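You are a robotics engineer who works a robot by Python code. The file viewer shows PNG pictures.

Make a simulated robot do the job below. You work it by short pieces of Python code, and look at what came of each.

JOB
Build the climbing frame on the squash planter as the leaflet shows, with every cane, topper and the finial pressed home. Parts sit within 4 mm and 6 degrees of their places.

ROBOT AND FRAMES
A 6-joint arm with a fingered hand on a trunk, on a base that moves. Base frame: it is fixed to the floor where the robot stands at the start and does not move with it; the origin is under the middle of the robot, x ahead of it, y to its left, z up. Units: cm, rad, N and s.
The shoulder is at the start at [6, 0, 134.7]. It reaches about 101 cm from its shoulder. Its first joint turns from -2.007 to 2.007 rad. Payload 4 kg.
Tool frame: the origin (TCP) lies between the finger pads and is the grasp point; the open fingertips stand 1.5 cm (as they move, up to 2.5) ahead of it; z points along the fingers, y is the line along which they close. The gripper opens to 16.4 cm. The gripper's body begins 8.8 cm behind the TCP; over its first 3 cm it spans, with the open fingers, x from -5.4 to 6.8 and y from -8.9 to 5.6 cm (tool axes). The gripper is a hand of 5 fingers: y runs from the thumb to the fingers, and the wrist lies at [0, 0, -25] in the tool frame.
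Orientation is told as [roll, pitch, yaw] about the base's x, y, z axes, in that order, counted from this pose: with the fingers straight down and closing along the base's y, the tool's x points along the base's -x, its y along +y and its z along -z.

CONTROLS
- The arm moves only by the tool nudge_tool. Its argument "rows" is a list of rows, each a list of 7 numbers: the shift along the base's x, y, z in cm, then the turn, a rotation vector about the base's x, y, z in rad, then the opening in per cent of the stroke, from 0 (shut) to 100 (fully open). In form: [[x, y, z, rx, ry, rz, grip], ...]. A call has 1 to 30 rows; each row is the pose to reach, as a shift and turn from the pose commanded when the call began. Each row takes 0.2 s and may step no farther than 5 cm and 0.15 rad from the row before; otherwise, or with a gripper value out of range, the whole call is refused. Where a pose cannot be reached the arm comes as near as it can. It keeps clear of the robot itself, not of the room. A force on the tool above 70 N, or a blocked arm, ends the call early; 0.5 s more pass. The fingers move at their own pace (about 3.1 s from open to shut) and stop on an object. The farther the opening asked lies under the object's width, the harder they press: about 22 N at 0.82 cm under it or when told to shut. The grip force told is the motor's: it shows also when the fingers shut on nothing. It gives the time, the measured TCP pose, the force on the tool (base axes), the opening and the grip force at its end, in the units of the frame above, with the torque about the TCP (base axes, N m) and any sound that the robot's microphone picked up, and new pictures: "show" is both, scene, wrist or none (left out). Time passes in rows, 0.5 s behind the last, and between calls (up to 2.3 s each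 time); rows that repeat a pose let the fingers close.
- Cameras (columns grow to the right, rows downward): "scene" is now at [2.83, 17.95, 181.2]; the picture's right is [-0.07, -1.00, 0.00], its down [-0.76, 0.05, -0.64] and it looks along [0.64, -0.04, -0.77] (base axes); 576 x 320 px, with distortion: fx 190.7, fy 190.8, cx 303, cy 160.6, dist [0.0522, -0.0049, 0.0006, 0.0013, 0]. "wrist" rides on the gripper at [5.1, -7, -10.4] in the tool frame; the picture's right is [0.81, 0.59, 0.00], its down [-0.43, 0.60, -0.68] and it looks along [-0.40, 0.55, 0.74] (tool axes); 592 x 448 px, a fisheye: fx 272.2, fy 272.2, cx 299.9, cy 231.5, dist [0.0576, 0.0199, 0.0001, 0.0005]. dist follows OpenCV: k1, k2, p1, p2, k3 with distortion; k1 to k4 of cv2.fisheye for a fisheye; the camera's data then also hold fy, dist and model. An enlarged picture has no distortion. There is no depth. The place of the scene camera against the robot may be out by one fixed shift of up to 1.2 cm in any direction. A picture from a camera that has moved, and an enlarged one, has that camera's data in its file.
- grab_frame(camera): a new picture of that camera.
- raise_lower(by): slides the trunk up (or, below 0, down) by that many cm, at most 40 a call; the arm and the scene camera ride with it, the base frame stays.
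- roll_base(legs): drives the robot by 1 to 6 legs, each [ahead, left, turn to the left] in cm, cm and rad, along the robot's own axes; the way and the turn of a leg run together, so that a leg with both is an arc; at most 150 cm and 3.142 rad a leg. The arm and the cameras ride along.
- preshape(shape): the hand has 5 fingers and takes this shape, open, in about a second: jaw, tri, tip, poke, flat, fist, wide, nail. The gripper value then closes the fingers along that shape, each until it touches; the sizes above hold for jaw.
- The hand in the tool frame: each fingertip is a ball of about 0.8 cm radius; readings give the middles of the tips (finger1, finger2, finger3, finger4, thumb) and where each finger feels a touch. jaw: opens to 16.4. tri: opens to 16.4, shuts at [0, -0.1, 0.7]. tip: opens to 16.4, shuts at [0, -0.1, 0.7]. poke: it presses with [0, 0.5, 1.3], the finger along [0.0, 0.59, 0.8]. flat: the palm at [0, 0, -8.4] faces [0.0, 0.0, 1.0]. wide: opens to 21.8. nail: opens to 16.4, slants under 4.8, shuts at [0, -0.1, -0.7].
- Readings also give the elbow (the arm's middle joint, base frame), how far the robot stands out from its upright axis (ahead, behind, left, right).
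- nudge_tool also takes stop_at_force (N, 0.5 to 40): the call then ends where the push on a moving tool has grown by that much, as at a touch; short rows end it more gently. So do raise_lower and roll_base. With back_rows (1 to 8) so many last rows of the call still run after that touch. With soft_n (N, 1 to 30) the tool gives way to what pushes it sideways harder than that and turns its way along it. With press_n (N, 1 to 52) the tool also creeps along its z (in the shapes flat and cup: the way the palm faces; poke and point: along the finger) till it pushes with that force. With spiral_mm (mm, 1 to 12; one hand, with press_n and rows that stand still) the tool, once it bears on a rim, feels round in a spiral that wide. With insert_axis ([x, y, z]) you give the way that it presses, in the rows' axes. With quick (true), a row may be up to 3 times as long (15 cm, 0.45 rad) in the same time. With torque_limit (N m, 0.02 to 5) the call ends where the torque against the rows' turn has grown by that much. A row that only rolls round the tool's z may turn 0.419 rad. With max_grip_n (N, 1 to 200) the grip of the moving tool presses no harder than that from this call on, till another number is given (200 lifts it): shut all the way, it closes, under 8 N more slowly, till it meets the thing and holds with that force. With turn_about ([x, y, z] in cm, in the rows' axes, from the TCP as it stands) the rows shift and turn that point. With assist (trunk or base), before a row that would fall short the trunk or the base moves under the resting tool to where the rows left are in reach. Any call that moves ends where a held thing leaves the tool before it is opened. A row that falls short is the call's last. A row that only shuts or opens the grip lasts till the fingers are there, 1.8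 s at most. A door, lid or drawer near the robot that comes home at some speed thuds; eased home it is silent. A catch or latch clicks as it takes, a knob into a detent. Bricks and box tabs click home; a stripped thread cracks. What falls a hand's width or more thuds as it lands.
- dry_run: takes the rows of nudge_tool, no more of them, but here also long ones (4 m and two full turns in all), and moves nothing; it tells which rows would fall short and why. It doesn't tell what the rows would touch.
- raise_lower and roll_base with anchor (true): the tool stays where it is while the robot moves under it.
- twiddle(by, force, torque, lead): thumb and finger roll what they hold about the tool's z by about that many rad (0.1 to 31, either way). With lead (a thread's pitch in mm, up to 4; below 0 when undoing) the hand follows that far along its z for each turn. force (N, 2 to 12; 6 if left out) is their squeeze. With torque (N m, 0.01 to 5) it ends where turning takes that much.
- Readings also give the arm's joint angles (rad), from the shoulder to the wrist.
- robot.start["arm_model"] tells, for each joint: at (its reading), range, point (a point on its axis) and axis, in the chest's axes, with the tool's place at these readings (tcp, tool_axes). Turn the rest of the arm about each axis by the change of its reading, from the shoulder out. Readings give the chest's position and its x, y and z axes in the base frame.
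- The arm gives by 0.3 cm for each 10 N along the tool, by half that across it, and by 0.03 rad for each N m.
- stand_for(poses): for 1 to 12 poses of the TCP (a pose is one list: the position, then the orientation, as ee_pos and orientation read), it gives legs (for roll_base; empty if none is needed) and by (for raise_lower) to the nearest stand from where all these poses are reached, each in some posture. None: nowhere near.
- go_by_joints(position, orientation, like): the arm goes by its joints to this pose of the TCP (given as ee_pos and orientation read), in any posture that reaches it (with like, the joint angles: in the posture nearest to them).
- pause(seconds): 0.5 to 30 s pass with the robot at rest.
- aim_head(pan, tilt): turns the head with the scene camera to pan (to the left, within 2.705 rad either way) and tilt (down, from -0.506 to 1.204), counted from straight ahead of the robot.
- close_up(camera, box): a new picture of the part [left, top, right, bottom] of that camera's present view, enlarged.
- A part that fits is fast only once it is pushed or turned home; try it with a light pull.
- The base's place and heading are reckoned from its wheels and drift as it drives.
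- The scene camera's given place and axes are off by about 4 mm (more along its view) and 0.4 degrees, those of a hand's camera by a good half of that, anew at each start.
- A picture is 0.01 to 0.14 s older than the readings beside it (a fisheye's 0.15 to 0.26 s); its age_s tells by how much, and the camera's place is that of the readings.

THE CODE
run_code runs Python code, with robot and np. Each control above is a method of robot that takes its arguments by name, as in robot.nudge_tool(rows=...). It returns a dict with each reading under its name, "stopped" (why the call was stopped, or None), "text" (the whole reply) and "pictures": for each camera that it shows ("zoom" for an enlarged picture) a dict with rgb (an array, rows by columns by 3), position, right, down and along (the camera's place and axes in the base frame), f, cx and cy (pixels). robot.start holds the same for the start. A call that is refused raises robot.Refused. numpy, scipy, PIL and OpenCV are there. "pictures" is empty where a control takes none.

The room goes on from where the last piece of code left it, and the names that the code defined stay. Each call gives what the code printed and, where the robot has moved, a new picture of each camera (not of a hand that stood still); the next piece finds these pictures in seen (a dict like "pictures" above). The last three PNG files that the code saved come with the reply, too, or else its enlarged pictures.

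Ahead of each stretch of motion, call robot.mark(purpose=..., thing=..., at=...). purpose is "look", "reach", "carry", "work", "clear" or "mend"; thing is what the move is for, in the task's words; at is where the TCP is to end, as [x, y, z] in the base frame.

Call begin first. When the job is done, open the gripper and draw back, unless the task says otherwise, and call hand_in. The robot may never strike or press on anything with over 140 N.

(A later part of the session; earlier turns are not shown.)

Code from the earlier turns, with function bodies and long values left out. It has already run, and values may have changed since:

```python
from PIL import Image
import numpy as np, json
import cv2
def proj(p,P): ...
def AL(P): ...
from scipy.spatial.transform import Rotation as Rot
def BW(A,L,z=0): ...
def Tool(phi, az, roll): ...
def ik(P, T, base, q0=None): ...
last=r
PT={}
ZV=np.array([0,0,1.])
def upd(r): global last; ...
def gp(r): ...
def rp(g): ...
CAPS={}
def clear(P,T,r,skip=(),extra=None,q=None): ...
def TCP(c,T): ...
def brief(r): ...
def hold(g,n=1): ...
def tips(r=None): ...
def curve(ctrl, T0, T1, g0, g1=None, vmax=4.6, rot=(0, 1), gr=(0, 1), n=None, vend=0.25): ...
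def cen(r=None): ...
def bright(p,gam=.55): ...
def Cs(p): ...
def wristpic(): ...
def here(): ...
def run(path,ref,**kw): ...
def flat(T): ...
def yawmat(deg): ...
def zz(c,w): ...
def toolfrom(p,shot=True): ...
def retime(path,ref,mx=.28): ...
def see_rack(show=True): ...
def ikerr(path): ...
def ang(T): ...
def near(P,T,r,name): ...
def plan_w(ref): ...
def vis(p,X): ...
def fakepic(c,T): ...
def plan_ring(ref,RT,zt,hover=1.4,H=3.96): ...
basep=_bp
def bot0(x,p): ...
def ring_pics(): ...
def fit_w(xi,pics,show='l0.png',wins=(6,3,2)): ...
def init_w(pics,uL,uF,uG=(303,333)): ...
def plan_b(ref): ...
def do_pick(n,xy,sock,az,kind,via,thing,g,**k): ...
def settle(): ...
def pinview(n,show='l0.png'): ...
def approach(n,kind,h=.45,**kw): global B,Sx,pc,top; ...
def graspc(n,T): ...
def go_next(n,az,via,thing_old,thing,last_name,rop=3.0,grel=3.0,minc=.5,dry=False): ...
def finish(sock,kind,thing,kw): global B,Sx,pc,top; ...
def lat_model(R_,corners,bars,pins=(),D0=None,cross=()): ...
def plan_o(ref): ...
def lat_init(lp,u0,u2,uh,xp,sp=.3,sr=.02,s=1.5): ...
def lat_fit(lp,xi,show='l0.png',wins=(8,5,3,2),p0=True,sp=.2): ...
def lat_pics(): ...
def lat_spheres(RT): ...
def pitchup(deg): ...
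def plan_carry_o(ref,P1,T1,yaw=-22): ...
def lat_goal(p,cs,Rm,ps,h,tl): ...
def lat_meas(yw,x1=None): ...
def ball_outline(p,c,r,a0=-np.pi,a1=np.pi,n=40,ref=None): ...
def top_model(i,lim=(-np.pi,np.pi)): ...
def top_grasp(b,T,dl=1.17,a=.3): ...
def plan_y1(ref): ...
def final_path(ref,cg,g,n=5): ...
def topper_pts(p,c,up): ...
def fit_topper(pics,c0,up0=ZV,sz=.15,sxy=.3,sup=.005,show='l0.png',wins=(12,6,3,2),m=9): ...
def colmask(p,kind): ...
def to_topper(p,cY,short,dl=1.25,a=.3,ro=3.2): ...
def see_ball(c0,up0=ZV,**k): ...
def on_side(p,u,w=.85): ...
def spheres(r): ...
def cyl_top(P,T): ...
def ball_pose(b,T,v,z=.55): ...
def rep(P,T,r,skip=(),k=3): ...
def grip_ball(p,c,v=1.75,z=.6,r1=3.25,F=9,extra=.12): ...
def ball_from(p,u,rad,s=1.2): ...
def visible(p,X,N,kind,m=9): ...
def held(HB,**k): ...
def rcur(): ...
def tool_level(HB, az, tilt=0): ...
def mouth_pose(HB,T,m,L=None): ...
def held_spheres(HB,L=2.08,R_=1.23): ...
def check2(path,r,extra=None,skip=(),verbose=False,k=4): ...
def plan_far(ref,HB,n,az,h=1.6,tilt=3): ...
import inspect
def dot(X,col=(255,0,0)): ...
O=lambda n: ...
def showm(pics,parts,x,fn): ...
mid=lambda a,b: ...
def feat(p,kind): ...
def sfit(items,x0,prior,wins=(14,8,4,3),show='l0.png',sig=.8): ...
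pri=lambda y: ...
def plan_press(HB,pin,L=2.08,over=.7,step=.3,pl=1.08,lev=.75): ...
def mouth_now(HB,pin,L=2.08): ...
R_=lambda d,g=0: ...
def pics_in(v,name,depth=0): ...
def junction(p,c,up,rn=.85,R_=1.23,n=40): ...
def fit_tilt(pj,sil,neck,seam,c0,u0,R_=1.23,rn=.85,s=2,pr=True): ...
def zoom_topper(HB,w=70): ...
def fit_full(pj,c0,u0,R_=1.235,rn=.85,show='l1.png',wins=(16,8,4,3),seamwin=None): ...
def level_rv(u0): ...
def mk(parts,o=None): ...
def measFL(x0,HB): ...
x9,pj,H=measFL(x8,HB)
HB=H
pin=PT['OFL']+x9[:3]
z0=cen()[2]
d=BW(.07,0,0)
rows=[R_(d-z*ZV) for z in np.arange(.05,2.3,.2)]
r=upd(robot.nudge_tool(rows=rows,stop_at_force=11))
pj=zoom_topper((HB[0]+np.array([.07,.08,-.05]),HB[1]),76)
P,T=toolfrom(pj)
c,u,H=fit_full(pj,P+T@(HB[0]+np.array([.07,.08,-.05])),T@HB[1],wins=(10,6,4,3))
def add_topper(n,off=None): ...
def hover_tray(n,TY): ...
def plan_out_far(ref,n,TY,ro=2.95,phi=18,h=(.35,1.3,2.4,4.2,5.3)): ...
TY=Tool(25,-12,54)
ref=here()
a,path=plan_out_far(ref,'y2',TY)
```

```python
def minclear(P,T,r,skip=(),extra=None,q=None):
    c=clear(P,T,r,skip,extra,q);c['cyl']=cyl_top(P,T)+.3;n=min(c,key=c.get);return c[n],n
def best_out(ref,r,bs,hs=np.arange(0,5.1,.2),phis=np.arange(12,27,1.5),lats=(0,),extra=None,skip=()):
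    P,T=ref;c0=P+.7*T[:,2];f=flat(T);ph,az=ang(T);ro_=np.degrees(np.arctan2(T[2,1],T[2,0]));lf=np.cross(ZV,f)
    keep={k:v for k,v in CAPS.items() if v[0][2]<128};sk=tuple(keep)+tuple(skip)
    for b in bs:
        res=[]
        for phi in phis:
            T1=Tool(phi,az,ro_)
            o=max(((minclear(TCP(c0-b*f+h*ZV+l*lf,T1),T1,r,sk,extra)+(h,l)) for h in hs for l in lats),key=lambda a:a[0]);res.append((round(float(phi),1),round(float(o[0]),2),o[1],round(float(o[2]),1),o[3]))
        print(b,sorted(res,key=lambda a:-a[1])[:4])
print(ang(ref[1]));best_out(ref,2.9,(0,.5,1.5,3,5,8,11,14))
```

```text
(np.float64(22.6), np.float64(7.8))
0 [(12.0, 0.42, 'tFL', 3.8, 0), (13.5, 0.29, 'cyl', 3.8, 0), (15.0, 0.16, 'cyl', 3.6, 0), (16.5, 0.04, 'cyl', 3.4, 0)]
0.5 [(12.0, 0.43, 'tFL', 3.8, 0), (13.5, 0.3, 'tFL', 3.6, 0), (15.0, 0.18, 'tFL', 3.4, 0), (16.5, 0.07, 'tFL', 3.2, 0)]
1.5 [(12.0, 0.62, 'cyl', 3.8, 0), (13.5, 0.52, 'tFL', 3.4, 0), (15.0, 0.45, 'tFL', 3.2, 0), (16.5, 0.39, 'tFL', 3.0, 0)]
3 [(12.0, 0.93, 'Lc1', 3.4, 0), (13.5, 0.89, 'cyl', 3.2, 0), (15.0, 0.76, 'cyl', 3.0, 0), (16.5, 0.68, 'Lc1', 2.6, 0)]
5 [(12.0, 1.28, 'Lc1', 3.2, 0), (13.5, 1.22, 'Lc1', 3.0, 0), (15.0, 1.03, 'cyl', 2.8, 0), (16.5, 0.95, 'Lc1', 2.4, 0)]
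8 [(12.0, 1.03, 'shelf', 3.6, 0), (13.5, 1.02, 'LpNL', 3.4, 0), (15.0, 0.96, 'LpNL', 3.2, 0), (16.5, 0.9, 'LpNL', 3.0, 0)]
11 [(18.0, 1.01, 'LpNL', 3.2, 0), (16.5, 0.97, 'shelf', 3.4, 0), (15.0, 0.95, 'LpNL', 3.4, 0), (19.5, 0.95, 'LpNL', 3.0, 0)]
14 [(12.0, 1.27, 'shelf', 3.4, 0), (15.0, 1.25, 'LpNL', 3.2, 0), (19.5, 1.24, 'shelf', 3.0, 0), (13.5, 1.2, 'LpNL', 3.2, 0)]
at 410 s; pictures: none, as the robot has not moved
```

```python
def plan_out_far(ref,n,TY,W,ro=2.9,tail=None):
    P,T=ref;c0=P+.7*T[:,2];f=flat(T);lf=np.cross(ZV,f);ph,az=ang(T);ro_=np.degrees(np.arctan2(T[2,1],T[2,0]));Lg=AL(c0)[1];ch=hover_tray(n,TY)
    out=[]
    for b,l,h,phi,r in W:
        T1=Tool(phi if phi else ph,az,ro_);cc=c0-b*f+l*lf+h*ZV;out.append((TCP(cc,T1),T1,gp(r)))
    ctrl=[cc]+tail+[ch+BW(-1,7,9),ch]
    for m in range(10,28):
        X=curve(ctrl,T1,TY,gp(r),gp(3.6),rot=(.1,.9),gr=(.4,.9),n=200,vend=1)
        break
    C=np.array([cc]+[p_+.7*t_[:,2] for p_,t_,_ in X]);s=np.r_[0,np.cumsum(np.linalg.norm(np.diff(C,axis=0),axis=1))]
    m=int(np.ceil((s[-1]-7.4)/4.85));st=np.r_[[(s[-1]-7.4)/m]*m,3.7,2.5,1.2]
    for a in np.cumsum(st): out.append(X[min(199,max(0,int(np.searchsorted(s,a))-1))])
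    out[-1]=X[-1];return out
W=[(0,0,.1,0,2.6),(.45,0,.42,0,2.9),(1.4,0,1.15,21.8,2.9),(3,0,2.1,19,2.9),(5.5,0,2.65,17,2.9),(9,0,3.15,16.5,2.9),(13,-.5,3.45,16.5,2.9),(16,-3.2,3.7,16.5,2.9)]
path=plan_out_far(ref,'y2',TY,W,tail=[BW(74.6,36,139.2),BW(75.5,21,137.5),BW(81,-12,116)])
print([round(float(np.linalg.norm(b[0]-a_[0])),1) for a_,b in zip(path,path[1:])]);check2(path,None,verbose=True)
```

```text
[0.6, 1.2, 1.9, 2.6, 3.5, 4.0, 4.0, 5.0, 4.6, 4.6, 5.1, 4.6, 4.6, 4.6, 4.6, 5.1, 4.6, 4.6, 4.6, 4.6, 5.1, 4.6, 4.6, 4.6, 5.1, 4.6, 4.6, 3.6, 2.5, 1.0]
0 [ 91.82  46.6  135.35] [-0.84  0.77  0.95  2.   -0.71 -1.14] [(-0.3, 'Lb2'), (-0.2, 'tnFL'), (-0.0, 'Lc1')]
1 [ 91.37  46.54 135.67] [-0.84  0.75  0.97  2.   -0.72 -1.13] [(-0.2, 'Lc1'), (-0.0, 'Lb2'), (0.1, 'tFL')]
2 [ 90.43  46.41 136.4 ] [-0.85  0.72  1.02  1.96 -0.72 -1.09] [(-0.2, 'Lc1'), (0.3, 'tFL'), (0.7, 'tnFL')]
3 [ 88.85  46.2  137.35] [-0.87  0.66  1.11  1.84 -0.72 -0.97] [(0.5, 'Lc1'), (0.5, 'cyl'), (1.4, 'LpC')]
4 [ 86.37  45.86 137.9 ] [-0.9   0.6   1.23  1.74 -0.73 -0.85] [(0.6, 'cyl'), (1.2, 'shelf'), (1.3, 'Lc1')]
5 [ 82.9   45.39 138.4 ] [-0.94  0.52  1.35  1.69 -0.77 -0.78] [(0.9, 'LpNL'), (1.1, 'Lb0'), (1.1, 'shelf')]
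6 [ 79.01  44.35 138.7 ] [-0.98  0.42  1.48  1.66 -0.81 -0.72] [(0.9, 'shelf'), (1.2, 'LpNL'), (2.0, 'Lb0')]
7 [ 76.4   41.27 138.95] [-0.99  0.31  1.63  1.63 -0.81 -0.66] [(1.2, 'shelf'), (3.0, 'Lb0'), (3.1, 'Lc0')]
8 [ 75.28  36.42 138.97] [-0.96  0.18  1.8   1.58 -0.78 -0.61] [(2.0, 'shelf'), (3.1, 'LpNR'), (3.4, 'Lb0')]
9 [ 74.96  31.87 138.69] [-0.91  0.08  1.93  1.52 -0.73 -0.56] [(2.5, 'shelf'), (2.9, 'LpNR'), (3.5, 'LsNR')]
10 [ 75.13  27.33 138.17] [-0.84  0.    2.03  1.47 -0.68 -0.53] [(2.6, 'shelf'), (3.6, 'LpNR'), (3.9, 'LsNR')]
11 [ 75.61  22.49 136.68] [-0.75 -0.06  2.13  1.39 -0.62 -0.46] [(3.5, 'shelf'), (6.9, 'LsNR'), (7.0, 'LpNR')]
12 [ 76.13  18.34 134.83] [-0.67 -0.1   2.22  1.28 -0.57 -0.36] [(5.0, 'shelf'), (7.8, 'cyl'), (9.5, 'LpNR')]
13 [ 76.7   14.32 132.72] [-0.58 -0.12  2.29  1.14 -0.53 -0.24] [(6.9, 'shelf'), (8.8, 'cyl'), (12.1, 'LsNR')]
14 [ 77.3   10.4  130.45] [-0.49 -0.12  2.34  0.97 -0.5  -0.09] [(9.1, 'shelf'), (10.3, 'cyl'), (15.1, 'LsNR')]
15 [ 77.91   6.54 128.06] [-0.39 -0.1   2.39  0.77 -0.49  0.08] [(11.4, 'shelf'), (12.1, 'cyl'), (18.1, 'LsNR')]
16 [ 78.6    2.31 125.32] [-0.28 -0.06  2.43  0.55 -0.5   0.26] [(14.1, 'shelf'), (14.3, 'cyl'), (18.0, 'wall')]
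17 [ 79.16  -1.49 122.83] [-0.18 -0.01  2.44  0.36 -0.53  0.41] [(16.4, 'cyl'), (16.4, 'shelf'), (17.4, 'wall')]
18 [ 79.64  -5.29 120.33] [-0.08  0.06  2.45  0.21 -0.57  0.53] [(16.8, 'wall'), (18.4, 'cyl'), (18.6, 'shelf')]
19 [ 80.04  -9.09 117.81] [ 0.02  0.13  2.45  0.07 -0.63  0.61] [(16.4, 'wall'), (20.5, 'cyl'), (20.9, 'shelf')]
20 [ 80.35 -12.89 115.27] [ 0.11  0.21  2.43 -0.04 -0.68  0.67] [(16.0, 'wall'), (22.7, 'cyl'), (22.9, 'shelf')]
21 [ 80.56 -17.1  112.44] [ 0.21  0.3   2.4  -0.14 -0.73  0.71] [(15.8, 'wall'), (22.9, 'shelf'), (25.3, 'cyl')]
22 [ 80.63 -20.89 109.86] [ 0.3   0.39  2.36 -0.22 -0.78  0.73] [(15.7, 'wall'), (22.4, 'fin'), (22.8, 'shelf')]
23 [ 80.56 -24.66 107.27] [ 0.39  0.48  2.31 -0.29 -0.81  0.75] [(15.7, 'wall'), (19.4, 'fin'), (20.7, 'bench')]
24 [ 80.47 -28.37 104.6 ] [ 0.46  0.57  2.25 -0.36 -0.85  0.75] [(15.7, 'wall'), (16.9, 'fin'), (18.1, 'bench')]
25 [ 80.44 -32.37 101.46] [ 0.54  0.68  2.17 -0.42 -0.87  0.76] [(14.8, 'fin'), (14.9, 'bench'), (15.7, 'wall')]
26 [ 80.51 -35.82  98.45] [ 0.6   0.78  2.08 -0.47 -0.88  0.77] [(11.9, 'bench'), (12.5, 'y2'), (12.9, 'fin')]
27 [ 80.67 -39.11  95.27] [ 0.66  0.89  1.98 -0.53 -0.89  0.78] [(8.6, 'y2'), (8.7, 'bench'), (10.3, 'y4')]
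28 [ 80.87 -41.52  92.66] [ 0.7   0.97  1.89 -0.58 -0.9   0.79] [(6.0, 'y2'), (6.1, 'bench'), (8.5, 'y4')]
29 [ 81.05 -43.15  90.72] [ 0.72  1.04  1.82 -0.61 -0.89  0.8 ] [(4.2, 'bench'), (4.7, 'y2'), (7.8, 'y4')]
30 [ 81.14 -43.78  89.93] [ 0.73  1.06  1.79 -0.62 -0.89  0.81] [(3.4, 'bench'), (4.3, 'y2'), (7.4, 'y4')]
rows 31 max dq 0.22 ik 0.0 [('Lb2', (-0.28, 0)), ('tnFL', (-0.24, 0)), ('Lc1', (-0.22, 1)), ('tFL', (-0.03, 0))]
at 410 s; pictures: none, as the robot has not moved
```

```python
def plan_out_far(ref,n,TY,W,ro=2.9,tail=None,ch=None,rend=3.6):
    P,T=ref;c0=P+.7*T[:,2];f=flat(T);lf=np.cross(ZV,f);ph,az=ang(T);ro_=np.degrees(np.arctan2(T[2,1],T[2,0]));Lg=AL(c0)[1];ch=hover_tray(n,TY) if ch is None else ch
    out=[]
    for b,l,h,phi,r in W:
        T1=Tool(phi if phi else ph,az,ro_);cc=c0-b*f+l*lf+h*ZV;out.append((TCP(cc,T1),T1,gp(r)))
    ctrl=[cc]+tail+[ch+BW(-1,7,9),ch]
    X=curve(ctrl,T1,TY,gp(r),gp(rend),rot=(.1,.9),gr=(.4,.9),n=1500,vend=1)
    C=np.array([cc]+[p_+.7*t_[:,2] for p_,t_,_ in X]);s=np.r_[0,np.cumsum(np.linalg.norm(np.diff(C,axis=0),axis=1))]
    m=int(np.ceil((s[-1]-7.4)/4.85));st=np.r_[[(s[-1]-7.4)/m]*m,3.7,2.5,1.2]
    for a in np.cumsum(st): out.append(X[min(1499,max(0,int(np.searchsorted(s,a))-1))])
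    out[-1]=X[-1];return out
W=[(0,0,.2,0,2.65),(.4,0,.6,0,2.95),(1.3,0,1.4,21.8,2.95),(3,0,2.15,19,2.95),(5.5,0,2.65,17,2.95),(9,0,3.15,16.5,2.95),(13,-.5,3.45,16.5,2.95),(16,-3.2,3.7,16.5,2.95)]
ref=here();path=plan_out_far(ref,'y2',TY,W,tail=[BW(74.6,36,139.2),BW(75.5,21,137.5),BW(81,-12,116)])
print(max(np.linalg.norm(b[0]-a_[0]) for a_,b in zip(path,path[1:])));check2(path[:5],None,verbose=True);check2(path[5:],None)
robot.mark(purpose='clear',thing='yellow topper',at=path[6][0].tolist())
r=upd(robot.nudge_tool(rows=hold(gp(2.65),1)));brief(r)
r=run(path[1:7],ref);tips()
pw=wristpic();Image.fromarray(bright(pw,.7)['rgb']).save('w.png')
```

```text
4.71803453009247
0 [ 91.82  46.6  135.45] [-0.84  0.77  0.95  2.01 -0.71 -1.14] [(-0.2, 'Lb2'), (-0.2, 'tnFL'), (-0.1, 'tFL')]
1 [ 91.42  46.55 135.85] [-0.84  0.75  0.96  2.01 -0.72 -1.14] [(-0.1, 'Lc1'), (0.1, 'Lb2'), (0.1, 'tFL')]
2 [ 90.53  46.43 136.65] [-0.85  0.72  1.01  1.97 -0.72 -1.1 ] [(0.0, 'Lc1'), (0.2, 'tFL'), (0.7, 'cyl')]
3 [ 88.85  46.2  137.4 ] [-0.87  0.66  1.11  1.84 -0.72 -0.97] [(0.5, 'Lc1'), (0.5, 'cyl'), (1.4, 'LpC')]
4 [ 86.37  45.86 137.9 ] [-0.9   0.6   1.23  1.74 -0.73 -0.85] [(0.6, 'cyl'), (1.2, 'Lc1'), (1.2, 'shelf')]
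rows 5 max dq 0.13 ik 0.0 [('Lb2', (-0.22, 0)), ('tnFL', (-0.21, 0)), ('Lc1', (-0.05, 1)), ('tFL', (-0.05, 0))]
rows 26 max dq 0.39 ik 0.0 [('LpNL', (0.87, 0)), ('shelf', (0.9, 1)), ('Lb0', (1.13, 0)), ('cyl', (1.16, 0))]
t 410.7 stopped None tipsC [ 91.81  46.67 135.25] F(A,L,z) [1.11 0.47 3.5 ] w 3.71 gf 0.0 q [-0.83  0.76  0.96  2.   -0.71 -1.13]
    mean force: [0.27, 1.54, 3.92]
    touch: [[0.91, -0.32, 0.08], -, [-0.46, 0.76, 0.2], [-2.31, -0.79, 0.39], [-0.55, -2.01, 0.49]]
    joints allow a turn about the tool's z of: [4.014, -1.745]
t 413.0 stopped None tipsC [ 79.02  44.19 138.81] F(A,L,z) [ 0.41 -0.31  0.2 ] w 4.36 gf 0.0 q [-0.98  0.41  1.49  1.66 -0.81 -0.72]
    joints allow a turn about the tool's z of: [3.665, -2.269]
r [2.89 2.9  2.9  2.86 2.92] rel(A,L,z) [array([-0.04,  2.73,  0.95]), array([0.69, 0.05, 2.82]), array([ 0.49, -2.75,  0.8 ]), array([-0.45, -1.64, -2.3 ]), array([-0.99,  1.64, -2.21])]
at 413 s; pictures: scene, wrist, w.png
```

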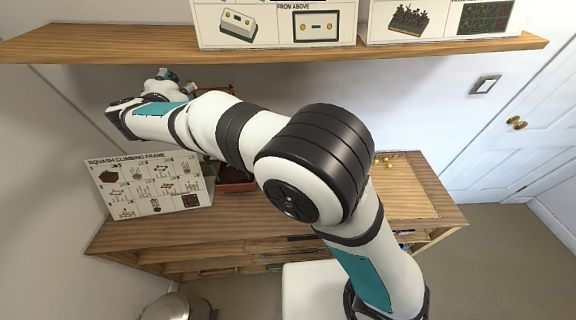

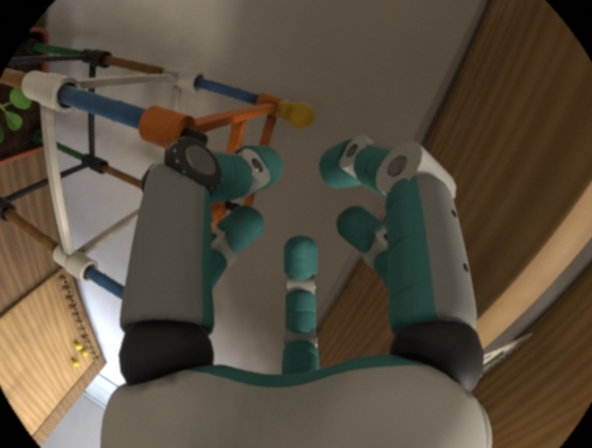

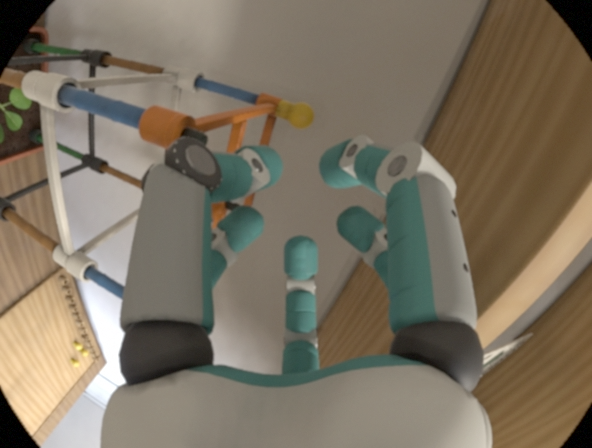

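```python
z=zz((280,112),90);Image.fromarray(bright(z,.6)['rgb']).save('w0.png')
ref2=(path[6][0],path[6][1])
robot.mark(purpose='reach',thing='yellow topper',at=ball_pose(PT['y2'],TY,2.15).tolist())
r=run(path[7:],ref2);settle()
pw=wristpic();pt=zz(proj(Cs(pw),PT['y2']-.6*ZV),95);c,u=fit_topper([pt],PT['y2'])
```

```text
t 418.9 stopped None tipsC [ 81.26 -44.08  89.69] F(A,L,z) [-0.33  1.16  0.5 ] w 5.54 gf 0.1 q [ 0.73  1.07  1.79 -0.62 -0.9   0.81]
    joints allow a turn about the tool's z of: [2.094, -3.665]
topper seen - start [-0.13  0.05  0.06] up [ 0. -0.  1.] res 0.24 52
at 419 s; pictures: scene, wrist, w0.png, l0.png
```

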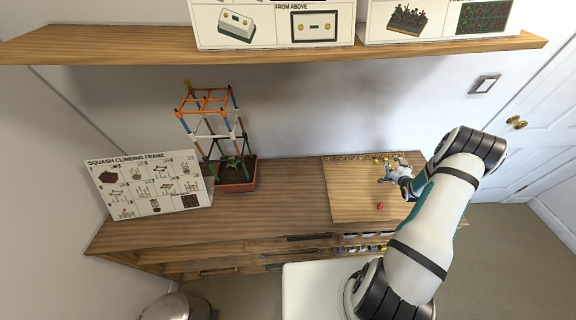

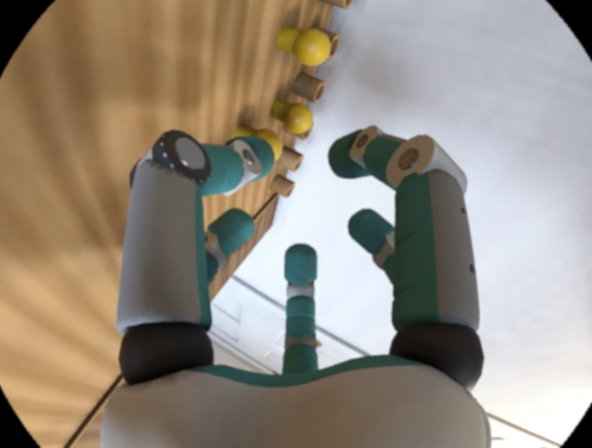

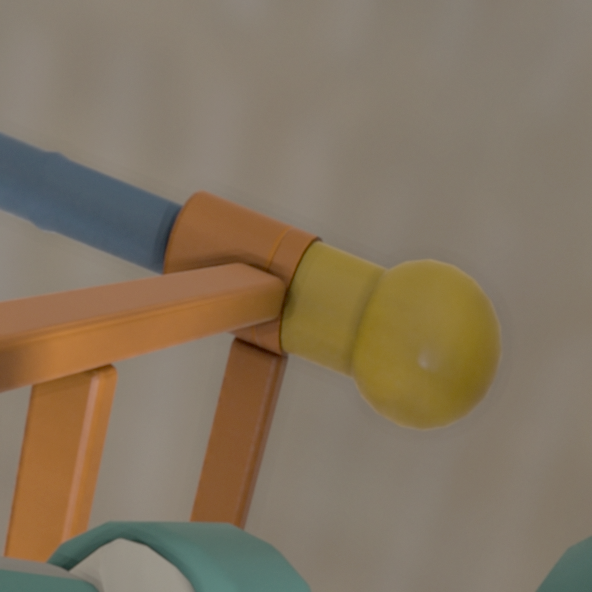

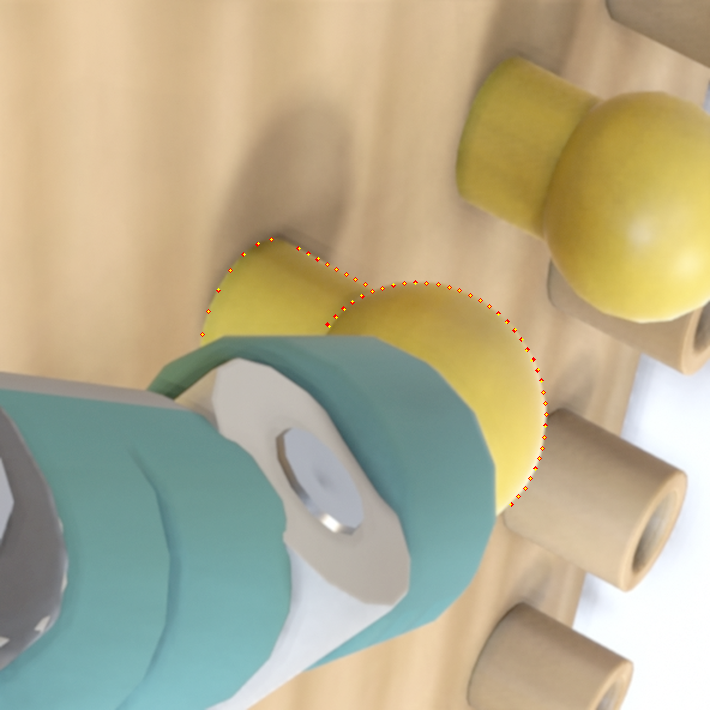

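```python
PT['y2']=c.copy();CAPS['y2']=(c-1.5*ZV,c,1.23) if False else CAPS['y2']
def approach_ball(c,TY,n,v=2.15,r=3.6):
    ref=toolfrom(wristpic());P,T=ref;Pg=ball_pose(c,TY,v);cg=Pg+.7*TY[:,2];f=flat(TY);c0=P+.7*T[:,2]
    path=curve([c0,cg-2.6*f+.15*ZV,cg],T,TY,gp(r),vmax=1.8,vend=.3);print('end tipsC',AL(cg));check2(path,None,skip=(n,));return ref,path
ref,path=approach_ball(c,TY,'y2')
r=run(path,ref);settle();p,c,u=see_ball(c);print(last['mean_force'] if 'mean_force' in last else '')
```

```text
end tipsC [ 86.19 -44.83  86.78]
rows 5 max dq 0.06 ik 0.0 [('bench', (0.23, 4)), ('y4', (2.64, 4)), ('y3', (2.94, 4)), ('fin', (7.21, 3))]
t 420.8 stopped None tipsC [ 86.33 -44.5   86.65] F(A,L,z) [-0.26 -0.54 -0.2 ] w 5.54 gf 0.1 q [ 0.68  1.19  1.59 -0.59 -0.83  0.84]
    joints allow a turn about the tool's z of: [2.094, -3.84]
topper seen - start [ 0.15  0.01 -0.07] up [0. 0. 1.] res 0.35 69
ball from centre fw,lf,up [-0.8  -0.28 -1.91] in tool [-1.44 -1.51  0.77]
at 421 s; pictures: scene, wrist, l0.png
```

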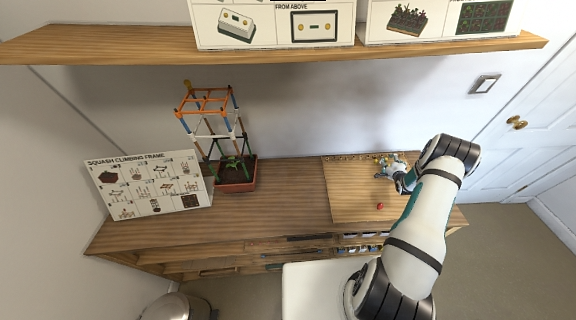

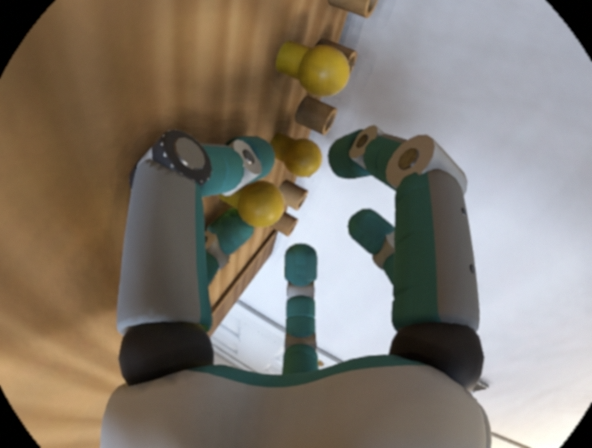

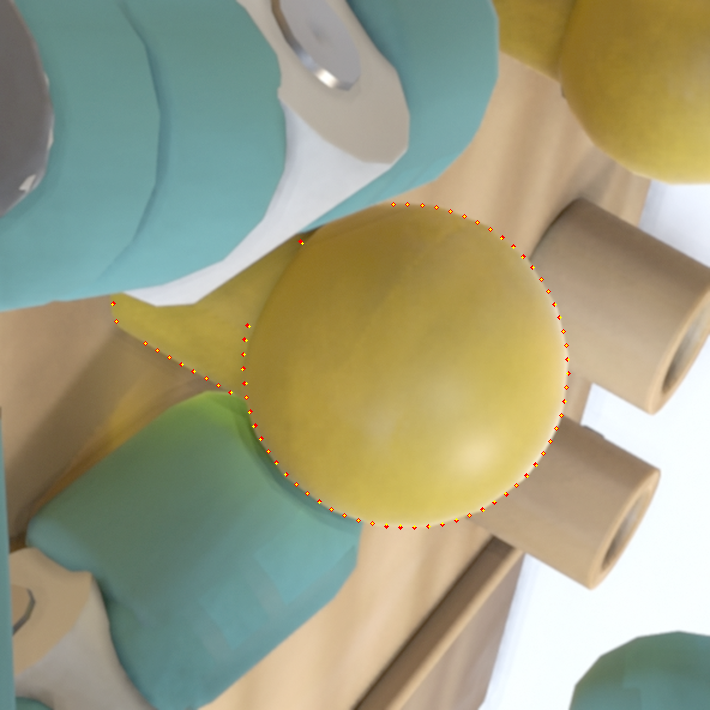

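```python
rayd=(c-p['position'])/np.linalg.norm(c-p['position']);c2=c+.08*rayd*np.array([1,1,0])
d=grip_ball(p,c2)
pw=wristpic();Image.fromarray(bright(zz((275,210),110),.8)['rgb']).save('w0.png')
```

```text
corr [ 0.01 -0.34 -0.36]
t 422.9 stopped None tipsC [ 86.21 -44.94  86.29] F(A,L,z) [ 0.23 -0.22 -0.4 ] w 4.0 gf 8.8 q [ 0.69  1.2   1.58 -0.6  -0.83  0.85]
    mean force: [0.12, -0.03, 0.26]
    touch: [-, -, -, [-1.63, -0.42, 0.34], [-0.19, -2.09, 0.31]]
    joints allow a turn about the tool's z of: [2.094, -3.84]
r [1.44 1.57 1.48 2.23 2.56] rel(A,L,z) [array([0.01, 1.38, 0.68]), array([ 0.12, -0.09,  1.67]), array([-0.75, -1.31,  0.61]), array([-1.24, -1.33, -1.34]), array([-0.69,  1.72, -1.77])]
[[1.39, -0.39, 0.17], [0.87, 1.31, 0.12], [-0.95, 1.13, 0.02], [-2.2, -0.39, 0.41], [0.05, -2.56, 0.51]]
at 423 s; pictures: scene, wrist, w0.png
```

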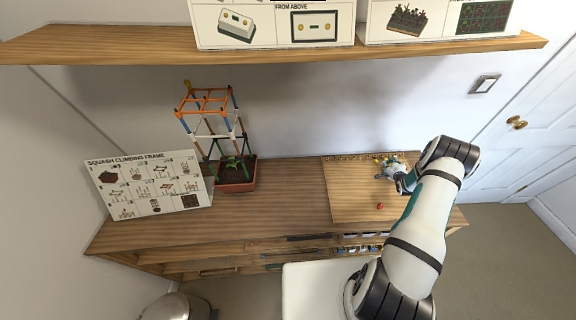

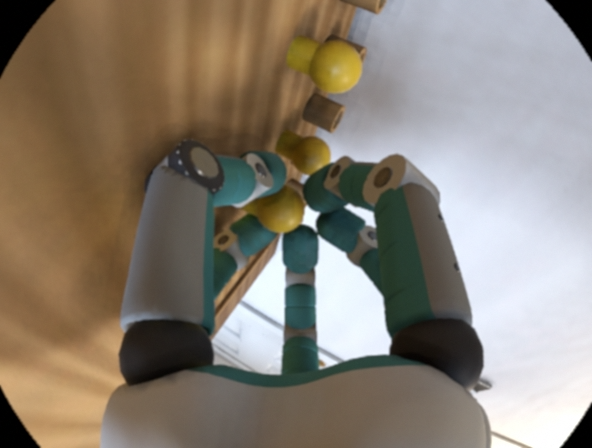

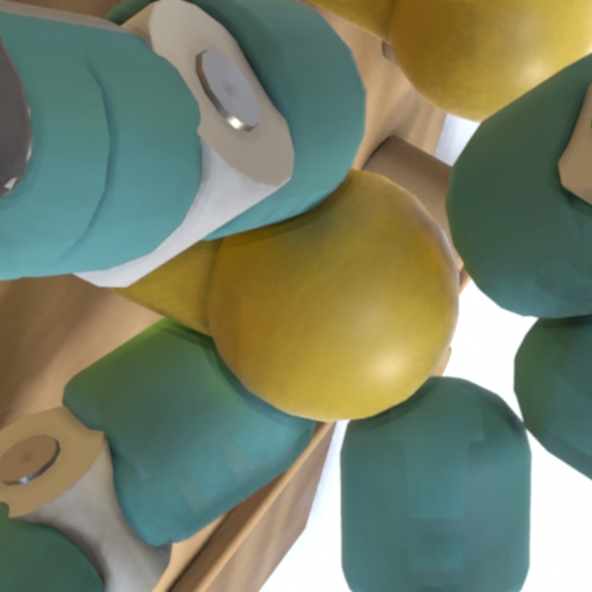

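```python
robot.mark(purpose='carry',thing='yellow topper',at=(PT['OFR']+4*ZV).tolist())
rows=hold(0,2)+[R_(z*ZV) for z in (.3,.9,1.8,3.0,4.2)]
r=upd(robot.nudge_tool(rows=rows,max_grip_n=13));brief(r);settle();tips();print(last['fingertips'])
H0=(np.array([-.53,-.87,.17]),Tool(25,0,50).T@ZV)
pj=zoom_topper(H0,80);P,T=toolfrom(pj);c,u,H=fit_full(pj,P+T@H0[0],T@H0[1],wins=(14,8,4,3))
```

```text
t 424.8 stopped None tipsC [ 86.27 -44.95  90.75] F(A,L,z) [0.08 0.4  0.  ] w 3.55 gf 12.5 q [ 0.68  1.09  1.66 -0.61 -0.81  0.87]
    touch: [[0.67, -0.22, 0.08], -, [-0.4, 0.61, 0.02], [-1.72, -0.52, 0.41], [-0.22, -2.01, 0.52]]
    joints allow a turn about the tool's z of: [2.094, -3.84]
r [1.26 1.1  1.18 2.19 2.53] rel(A,L,z) [array([-0.22,  1.23,  0.74]), array([-0.22,  0.04,  1.32]), array([-0.7 , -1.  ,  0.62]), array([-1.19, -1.34, -1.28]), array([-0.64,  1.63, -1.83])]
[[1.22, -0.3, -0.03], [0.64, 0.9, -0.06], [-0.7, 0.95, 0.0], [-2.16, -0.33, 0.43], [-0.02, -2.53, 0.6]]
n {'s': 45, 'n': 16, 'j': 21} res 0.0019 up [-0.    0.18  0.98] H (array([-0.47, -0.9 ,  0.29]), array([ 0.65,  0.61, -0.45])) level phi 26.8 roll 42.8
at 425 s; pictures: scene, wrist, w0.png, l1.png
```

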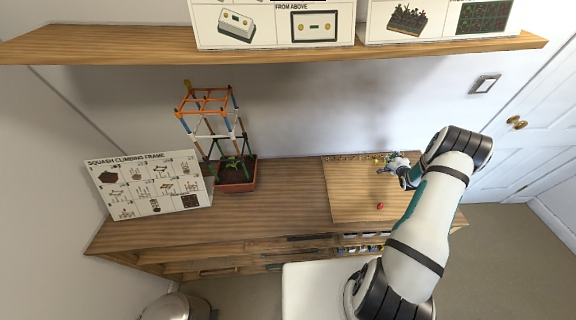

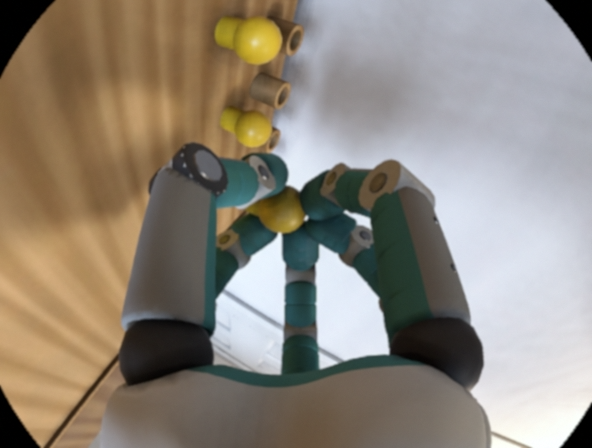

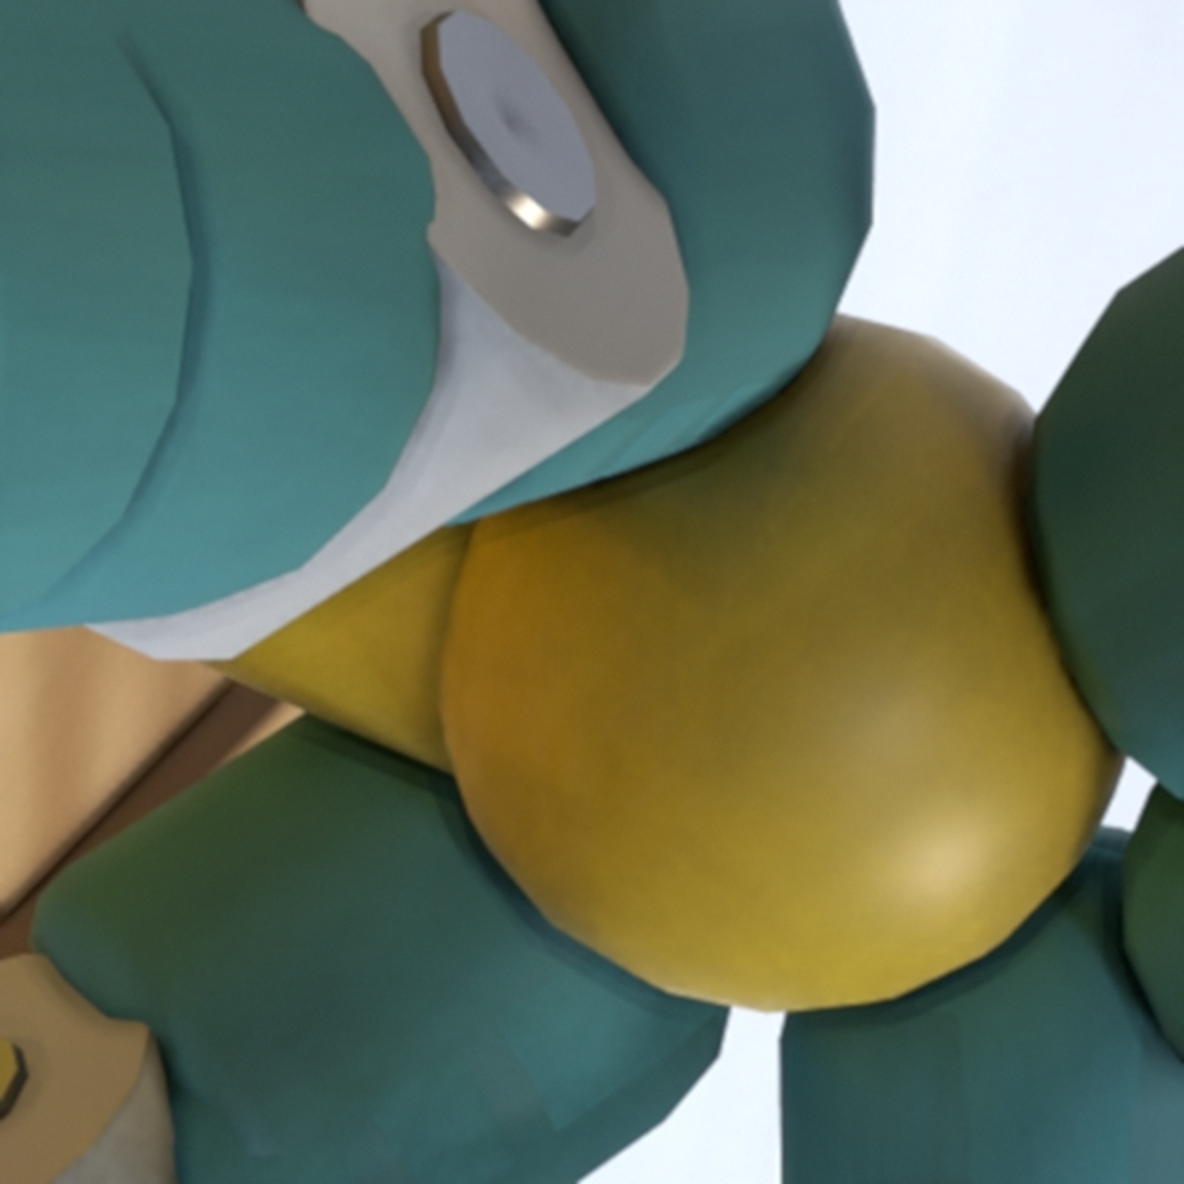

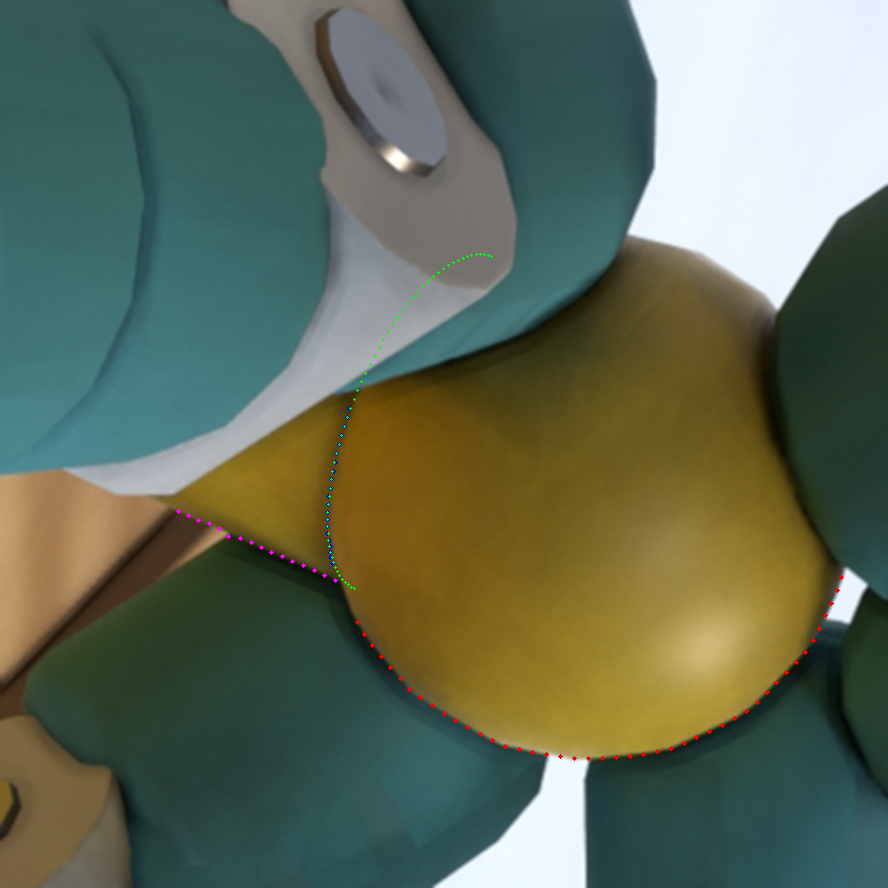

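```python
src=inspect.getsource(fit_full).replace("k=visible(pj,X,N,'y',win+5)&(N@u>-.62)","uv_=proj(pj,X);n_=proj(pj,X+.01*N)-uv_;n_/=np.linalg.norm(n_,axis=1)[:,None];k=~at(Tm,uv_-(win+3)*n_)&~at(Tm,uv_-25*n_)&(at(Y,uv_-22*n_)|at(Y,uv_-60*n_)|at(Y,uv_-90*n_))&(~at(Tm,uv_+(win+5)*n_)|(n_[:,1]>.35))&(N@u>-.62)")
exec(src);FITSRC=src
c,u,H=fit_full(pj,P+T@H[0],T@H[1],wins=(8,5,4,3));HB=H
CAPS.pop('y2',None);rc=np.array([np.hypot(*t[:2]) for t in last['fingertips']]);print(rc)
pinFR=PT['OFR']+BW(-.05,0,-.13)
sk=tuple(k for k,v in CAPS.items() if v[0][2]<128)
def T_for(HB,az,phi,droll=0): return Tool(phi,az,np.degrees(np.arctan2(HB[1][1],HB[1][0]))+droll)
for az in range(-24,25,4):
    o=[]
    for h,phi,rr in((0,24.5,rc),(0,24.5,2.8),(1.3,22.5,rc)):
        T1=T_for(HB,az,phi,1);P1=mouth_pose(HB,T1,pinFR+h*ZV);q,e=ik(P1,T1,basep(),np.array([-.7,.6,1.2,1.8,-.7,-1.]))
        cl=clear(P1,T1,rr,sk+('LpFR',),None,q);cl['cyl']=cyl_top(P1,T1);o.append(sorted([(round(float(v),2),n) for n,v in cl.items()])[:2])
    print(az,q,round(e,2),o)
```

```text
n {'s': 59, 'n': 16, 'j': 21} res 0.003 up [-0.03  0.2   0.98] H (array([-0.52, -0.84,  0.36]), array([ 0.66,  0.58, -0.47])) level phi 28.4 roll 41.6
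[1.26 1.1  1.18 2.19 2.53]
-24 [-0.8   0.75  0.95  1.94 -1.2  -0.76] 0.0 [[(-0.99, 'Lb3'), (-0.62, 'Lc3')], [(-1.26, 'Lb3'), (-0.91, 'Lc3')], [(-0.65, 'shelf'), (0.11, 'Lb3')]]
-20 [-0.79  0.69  1.05  1.93 -1.11 -0.75] 0.0 [[(-0.8, 'Lb3'), (-0.5, 'Lc3')], [(-0.89, 'Lb3'), (-0.68, 'Lc3')], [(-0.34, 'shelf'), (0.17, 'Lb3')]]
-16 [-0.78  0.64  1.13  1.91 -1.03 -0.74] 0.0 [[(-0.44, 'Lb3'), (-0.28, 'Lc3')], [(-0.44, 'Lb3'), (-0.41, 'Lc3')], [(-0.06, 'shelf'), (0.35, 'Lb3')]]
-12 [-0.77  0.59  1.2   1.9  -0.94 -0.74] 0.0 [[(-0.04, 'Lb3'), (0.04, 'Lc3')], [(-0.03, 'Lb3'), (-0.03, 'Lc3')], [(0.07, 'shelf'), (0.36, 'cyl')]]
-8 [-0.75  0.55  1.27  1.88 -0.86 -0.75] 0.0 [[(0.24, 'LsFR'), (0.32, 'Lb2')], [(0.1, 'LsFR'), (0.16, 'Lb2')], [(0.17, 'shelf'), (0.36, 'cyl')]]
-4 [-0.74  0.51  1.33  1.86 -0.77 -0.76] 0.0 [[(0.24, 'LsFR'), (0.33, 'Lb2')], [(0.1, 'LsFR'), (0.17, 'Lb2')], [(0.23, 'shelf'), (0.36, 'cyl')]]
0 [-0.72  0.48  1.38  1.85 -0.68 -0.77] 0.0 [[(0.23, 'LsFR'), (0.34, 'Lb2')], [(0.1, 'LsFR'), (0.19, 'Lb2')], [(0.25, 'shelf'), (0.36, 'cyl')]]
4 [-0.69  0.45  1.42  1.83 -0.59 -0.78] 0.0 [[(0.23, 'LsFR'), (0.36, 'Lb2')], [(0.09, 'LsFR'), (0.22, 'Lb2')], [(0.21, 'shelf'), (0.36, 'cyl')]]
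8 [-0.67  0.42  1.46  1.82 -0.5  -0.8 ] 0.0 [[(0.23, 'LsFR'), (0.38, 'Lb2')], [(0.09, 'LsFR'), (0.26, 'Lb2')], [(0.14, 'shelf'), (0.36, 'cyl')]]
12 [-0.65  0.4   1.49  1.82 -0.41 -0.83] 0.0 [[(0.23, 'LsFR'), (0.29, 'shelf')], [(0.09, 'LsFR'), (0.24, 'Lc3')], [(0.02, 'shelf'), (0.36, 'cyl')]]
16 [-0.62  0.39  1.52  1.83 -0.32 -0.88] 0.0 [[(0.08, 'shelf'), (0.23, 'LsFR')], [(0.08, 'shelf'), (0.09, 'LsFR')], [(-0.15, 'shelf'), (0.36, 'cyl')]]
20 [-0.59  0.37  1.53  1.86 -0.23 -0.95] 0.0 [[(-0.14, 'shelf'), (0.2, 'Lc3')], [(-0.14, 'shelf'), (0.08, 'LsFR')], [(-0.44, 'shelf'), (0.36, 'cyl')]]
24 [-0.56  0.37  1.55  1.98 -0.14 -1.1 ] 0.0 [[(-0.58, 'shelf'), (0.16, 'Lc3')], [(-0.58, 'shelf'), (0.05, 'Lc3')], [(-0.76, 'shelf'), (0.36, 'cyl')]]
at 425 s; pictures: l1.png
```

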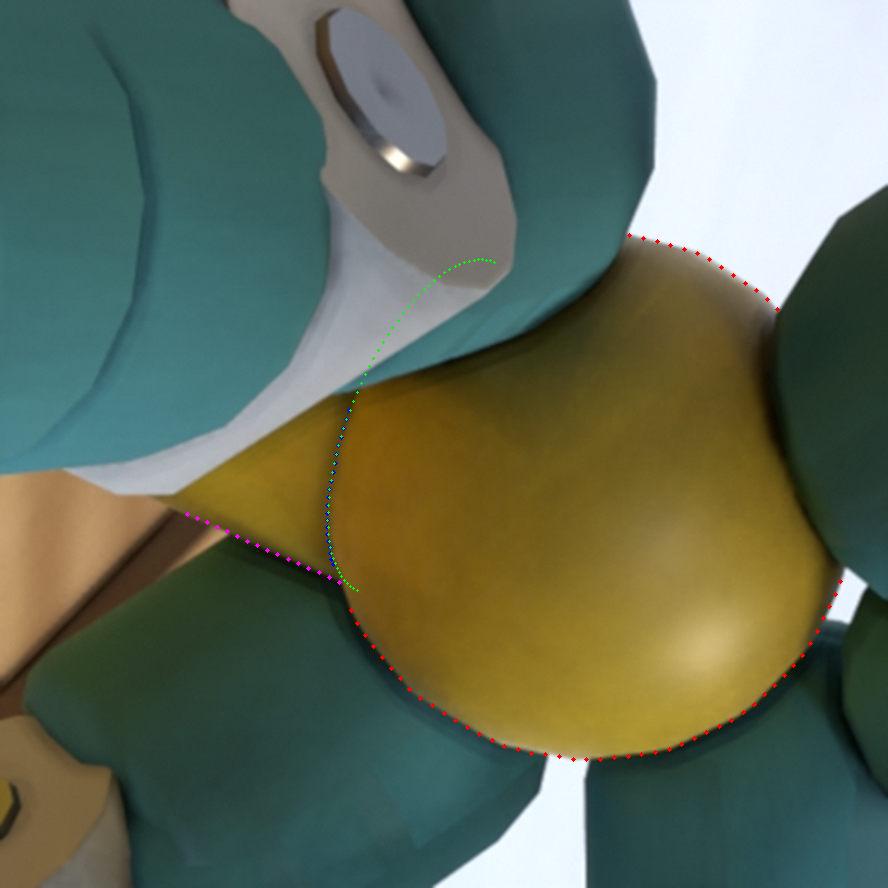

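```python
def plan_FR(ref,HB,az=0,phi=21.3,h=1.55):
    P,T=ref;c0=P+.7*T[:,2];T1=T_for(HB,az,phi);P1=mouth_pose(HB,T1,pinFR+h*ZV);cg=P1+.7*T1[:,2]
    ctrl=[c0,c0+BW(0,3,5),BW(84,-12,114),BW(89.5,12,132.5),cg+BW(-.6,-8,.1),cg+BW(0,-3,0),cg]
    return retime(curve(ctrl,T,T1,0,vmax=4.8,rot=(.05,.75),vend=.2),ref)
ref=here();path=plan_FR(ref,HB);check2(path,rc,held_spheres(HB),verbose=True)
```

```text
0 [ 86.17 -43.81  92.19] [ 0.67  1.05  1.7  -0.6  -0.8   0.87] [(4.9, 'y3'), (5.5, 'y4'), (6.1, 'bench')]
1 [ 86.08 -41.84  94.23] [ 0.64  0.99  1.77 -0.56 -0.8   0.85] [(6.5, 'y4'), (6.9, 'y3'), (8.2, 'bench')]
2 [ 85.92 -38.96  96.68] [ 0.6   0.9   1.87 -0.51 -0.8   0.83] [(8.4, 'y4'), (10.0, 'y3'), (10.7, 'bench')]
3 [ 85.67 -35.16  99.49] [ 0.54  0.81  1.97 -0.45 -0.8   0.82] [(11.5, 'wall'), (11.5, 'y4'), (13.5, 'bench')]
4 [ 85.4  -31.24 102.13] [ 0.47  0.71  2.06 -0.39 -0.79  0.81] [(11.7, 'wall'), (15.2, 'y4'), (16.1, 'bench')]
5 [ 85.12 -27.25 104.65] [ 0.4   0.62  2.14 -0.32 -0.78  0.81] [(12.0, 'wall'), (18.5, 'bench'), (19.3, 'y4')]
6 [ 84.88 -23.23 107.14] [ 0.32  0.54  2.2  -0.24 -0.76  0.8 ] [(12.3, 'wall'), (20.0, 'shelf'), (20.9, 'bench')]
7 [ 84.78 -19.24 109.69] [ 0.24  0.45  2.25 -0.16 -0.72  0.8 ] [(12.4, 'wall'), (20.0, 'shelf'), (23.4, 'bench')]
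8 [ 84.84 -15.29 112.29] [ 0.15  0.37  2.28 -0.07 -0.67  0.78] [(12.3, 'wall'), (19.9, 'shelf'), (24.8, 'cyl')]
9 [ 85.05 -11.38 114.95] [ 0.06  0.3   2.29  0.03 -0.62  0.74] [(12.1, 'wall'), (19.2, 'shelf'), (22.2, 'cyl')]
10 [ 85.44  -7.53 117.66] [-0.03  0.24  2.28  0.16 -0.56  0.68] [(11.7, 'wall'), (18.1, 'shelf'), (19.5, 'cyl')]
11 [ 86.    -3.73 120.43] [-0.11  0.2   2.25  0.31 -0.5   0.58] [(11.2, 'wall'), (16.2, 'shelf'), (16.8, 'cyl')]
12 [ 86.75  -0.   123.25] [-0.19  0.17  2.2   0.5  -0.45  0.44] [(10.4, 'wall'), (13.7, 'shelf'), (14.0, 'cyl')]
13 [ 87.58   3.72 126.06] [-0.27  0.16  2.13  0.71 -0.41  0.27] [(9.6, 'wall'), (11.1, 'shelf'), (11.3, 'cyl')]
14 [ 88.39   7.51 128.77] [-0.34  0.16  2.05  0.95 -0.4   0.06] [(8.6, 'cyl'), (8.8, 'shelf'), (8.8, 'wall')]
15 [ 89.16  11.4  131.35] [-0.41  0.17  1.96  1.2  -0.41 -0.16] [(6.1, 'cyl'), (6.6, 'shelf'), (8.0, 'wall')]
16 [ 89.86  15.45 133.69] [-0.48  0.21  1.85  1.42 -0.45 -0.37] [(3.7, 'cyl'), (4.2, 'shelf'), (6.8, 'LpNR')]
17 [ 90.42  19.77 135.53] [-0.55  0.26  1.74  1.58 -0.51 -0.52] [(1.9, 'cyl'), (2.4, 'shelf'), (4.8, 'LpNR')]
18 [ 90.95  24.27 136.89] [-0.62  0.33  1.61  1.7  -0.58 -0.62] [(0.5, 'cyl'), (1.0, 'shelf'), (3.1, 'Lb3')]
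19 [ 91.36  27.88 137.12] [-0.67  0.4   1.51  1.75 -0.63 -0.67] [(0.3, 'cyl'), (0.5, 'shelf'), (1.4, 'Lb3')]
20 [ 91.49  30.44 137.1 ] [-0.7   0.45  1.44  1.78 -0.66 -0.7 ] [(0.3, 'cyl'), (0.5, 'shelf'), (0.7, 'LpFR')]
21 [ 91.51  31.93 137.1 ] [-0.72  0.47  1.39  1.8  -0.68 -0.71] [(0.0, 'LpFR'), (0.3, 'cyl'), (0.5, 'shelf')]
rows 22 max dq 0.24 ik 0.0 [('LpFR', (0.02, 21)), ('cyl', (0.3, 19)), ('shelf', (0.48, 21)), ('LsFR', (0.95, 21))]
at 425 s; pictures: none, as the robot has not moved
```

```python
path=plan_FR(ref,HB,phi=20,h=1.6);check2(path,rc,held_spheres(HB))
robot.mark(purpose='carry',thing='yellow topper',at=path[-1][0].tolist())
run(path,ref);settle();mouth_now(HB,pinFR)
pj=zoom_topper(HB,78);P,T=toolfrom(pj);c,u,H=fit_full(pj,P+T@HB[0],T@HB[1],wins=(12,8,4,3))
def overlay(x,o,fn='w.png'):
    pw=Cs(wristpic());img=np.array(Image.fromarray(bright(pw,.7)['rgb']).resize((1184,896),Image.LANCZOS))
    parts=[('bar',O(a),O(b),.05,.95,19) for a,b in(('NL','FL'),('FL','FR'),('NL','NR'),('NR','FR'))]+[('x',mid('NL','FL'),mid('NR','FR'),.05,.95,19),('x',mid('NL','NR'),mid('FL','FR'),.05,.95,19)]+[('pin',O(n),0,0,0,0) for n in('NR','NL','FR','FL','C')]
    X,N=mk(parts,o)(x,pw);k=((X-pw['position'])@pw['along'])>.5
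    for a in proj(pw,X[k]):
        if np.abs(a).max()<5000: cv2.circle(img,tuple(np.round((a+.5)*2-.5).astype(int).tolist()),1,(0,255,0),-1)
    Image.fromarray(img).save(fn)
XD=np.array([-.41,.24,.42,-.43,.255,.42]);x0=np.r_[pinFR-PT['OFR'],0,0,0,XD];overlay(x0,PT['OFR'])
```

```text
rows 22 max dq 0.23 ik 0.0 [('LpFR', (0.07, 21)), ('cyl', (0.5, 19)), ('shelf', (0.91, 21)), ('LsFR', (1.0, 21))]
t 430.8 stopped None tipsC [ 91.26  32.09 136.95] F(A,L,z) [-0.13 -0.05  0.3 ] w 3.63 gf 13.0 q [-0.72  0.46  1.41  1.76 -0.69 -0.68]
    touch: [[0.76, -0.21, 0.17], -, [-0.44, 0.69, 0.07], [-1.69, -0.62, 0.43], [-0.13, -2.02, 0.52]]
    joints allow a turn about the tool's z of: [3.665, -2.269]
mouth - pin [-0.2   0.15  1.35] up [-0.14  0.01  0.99]
n {'s': 58, 'n': 15, 'j': 18} res 0.0033 up [-0.16 -0.02  0.99] H (array([-0.45, -0.77,  0.39]), array([ 0.63,  0.6 , -0.49])) level phi 29.5 roll 43.4
at 431 s; pictures: scene, wrist, w0.png, l1.png, w.png
```

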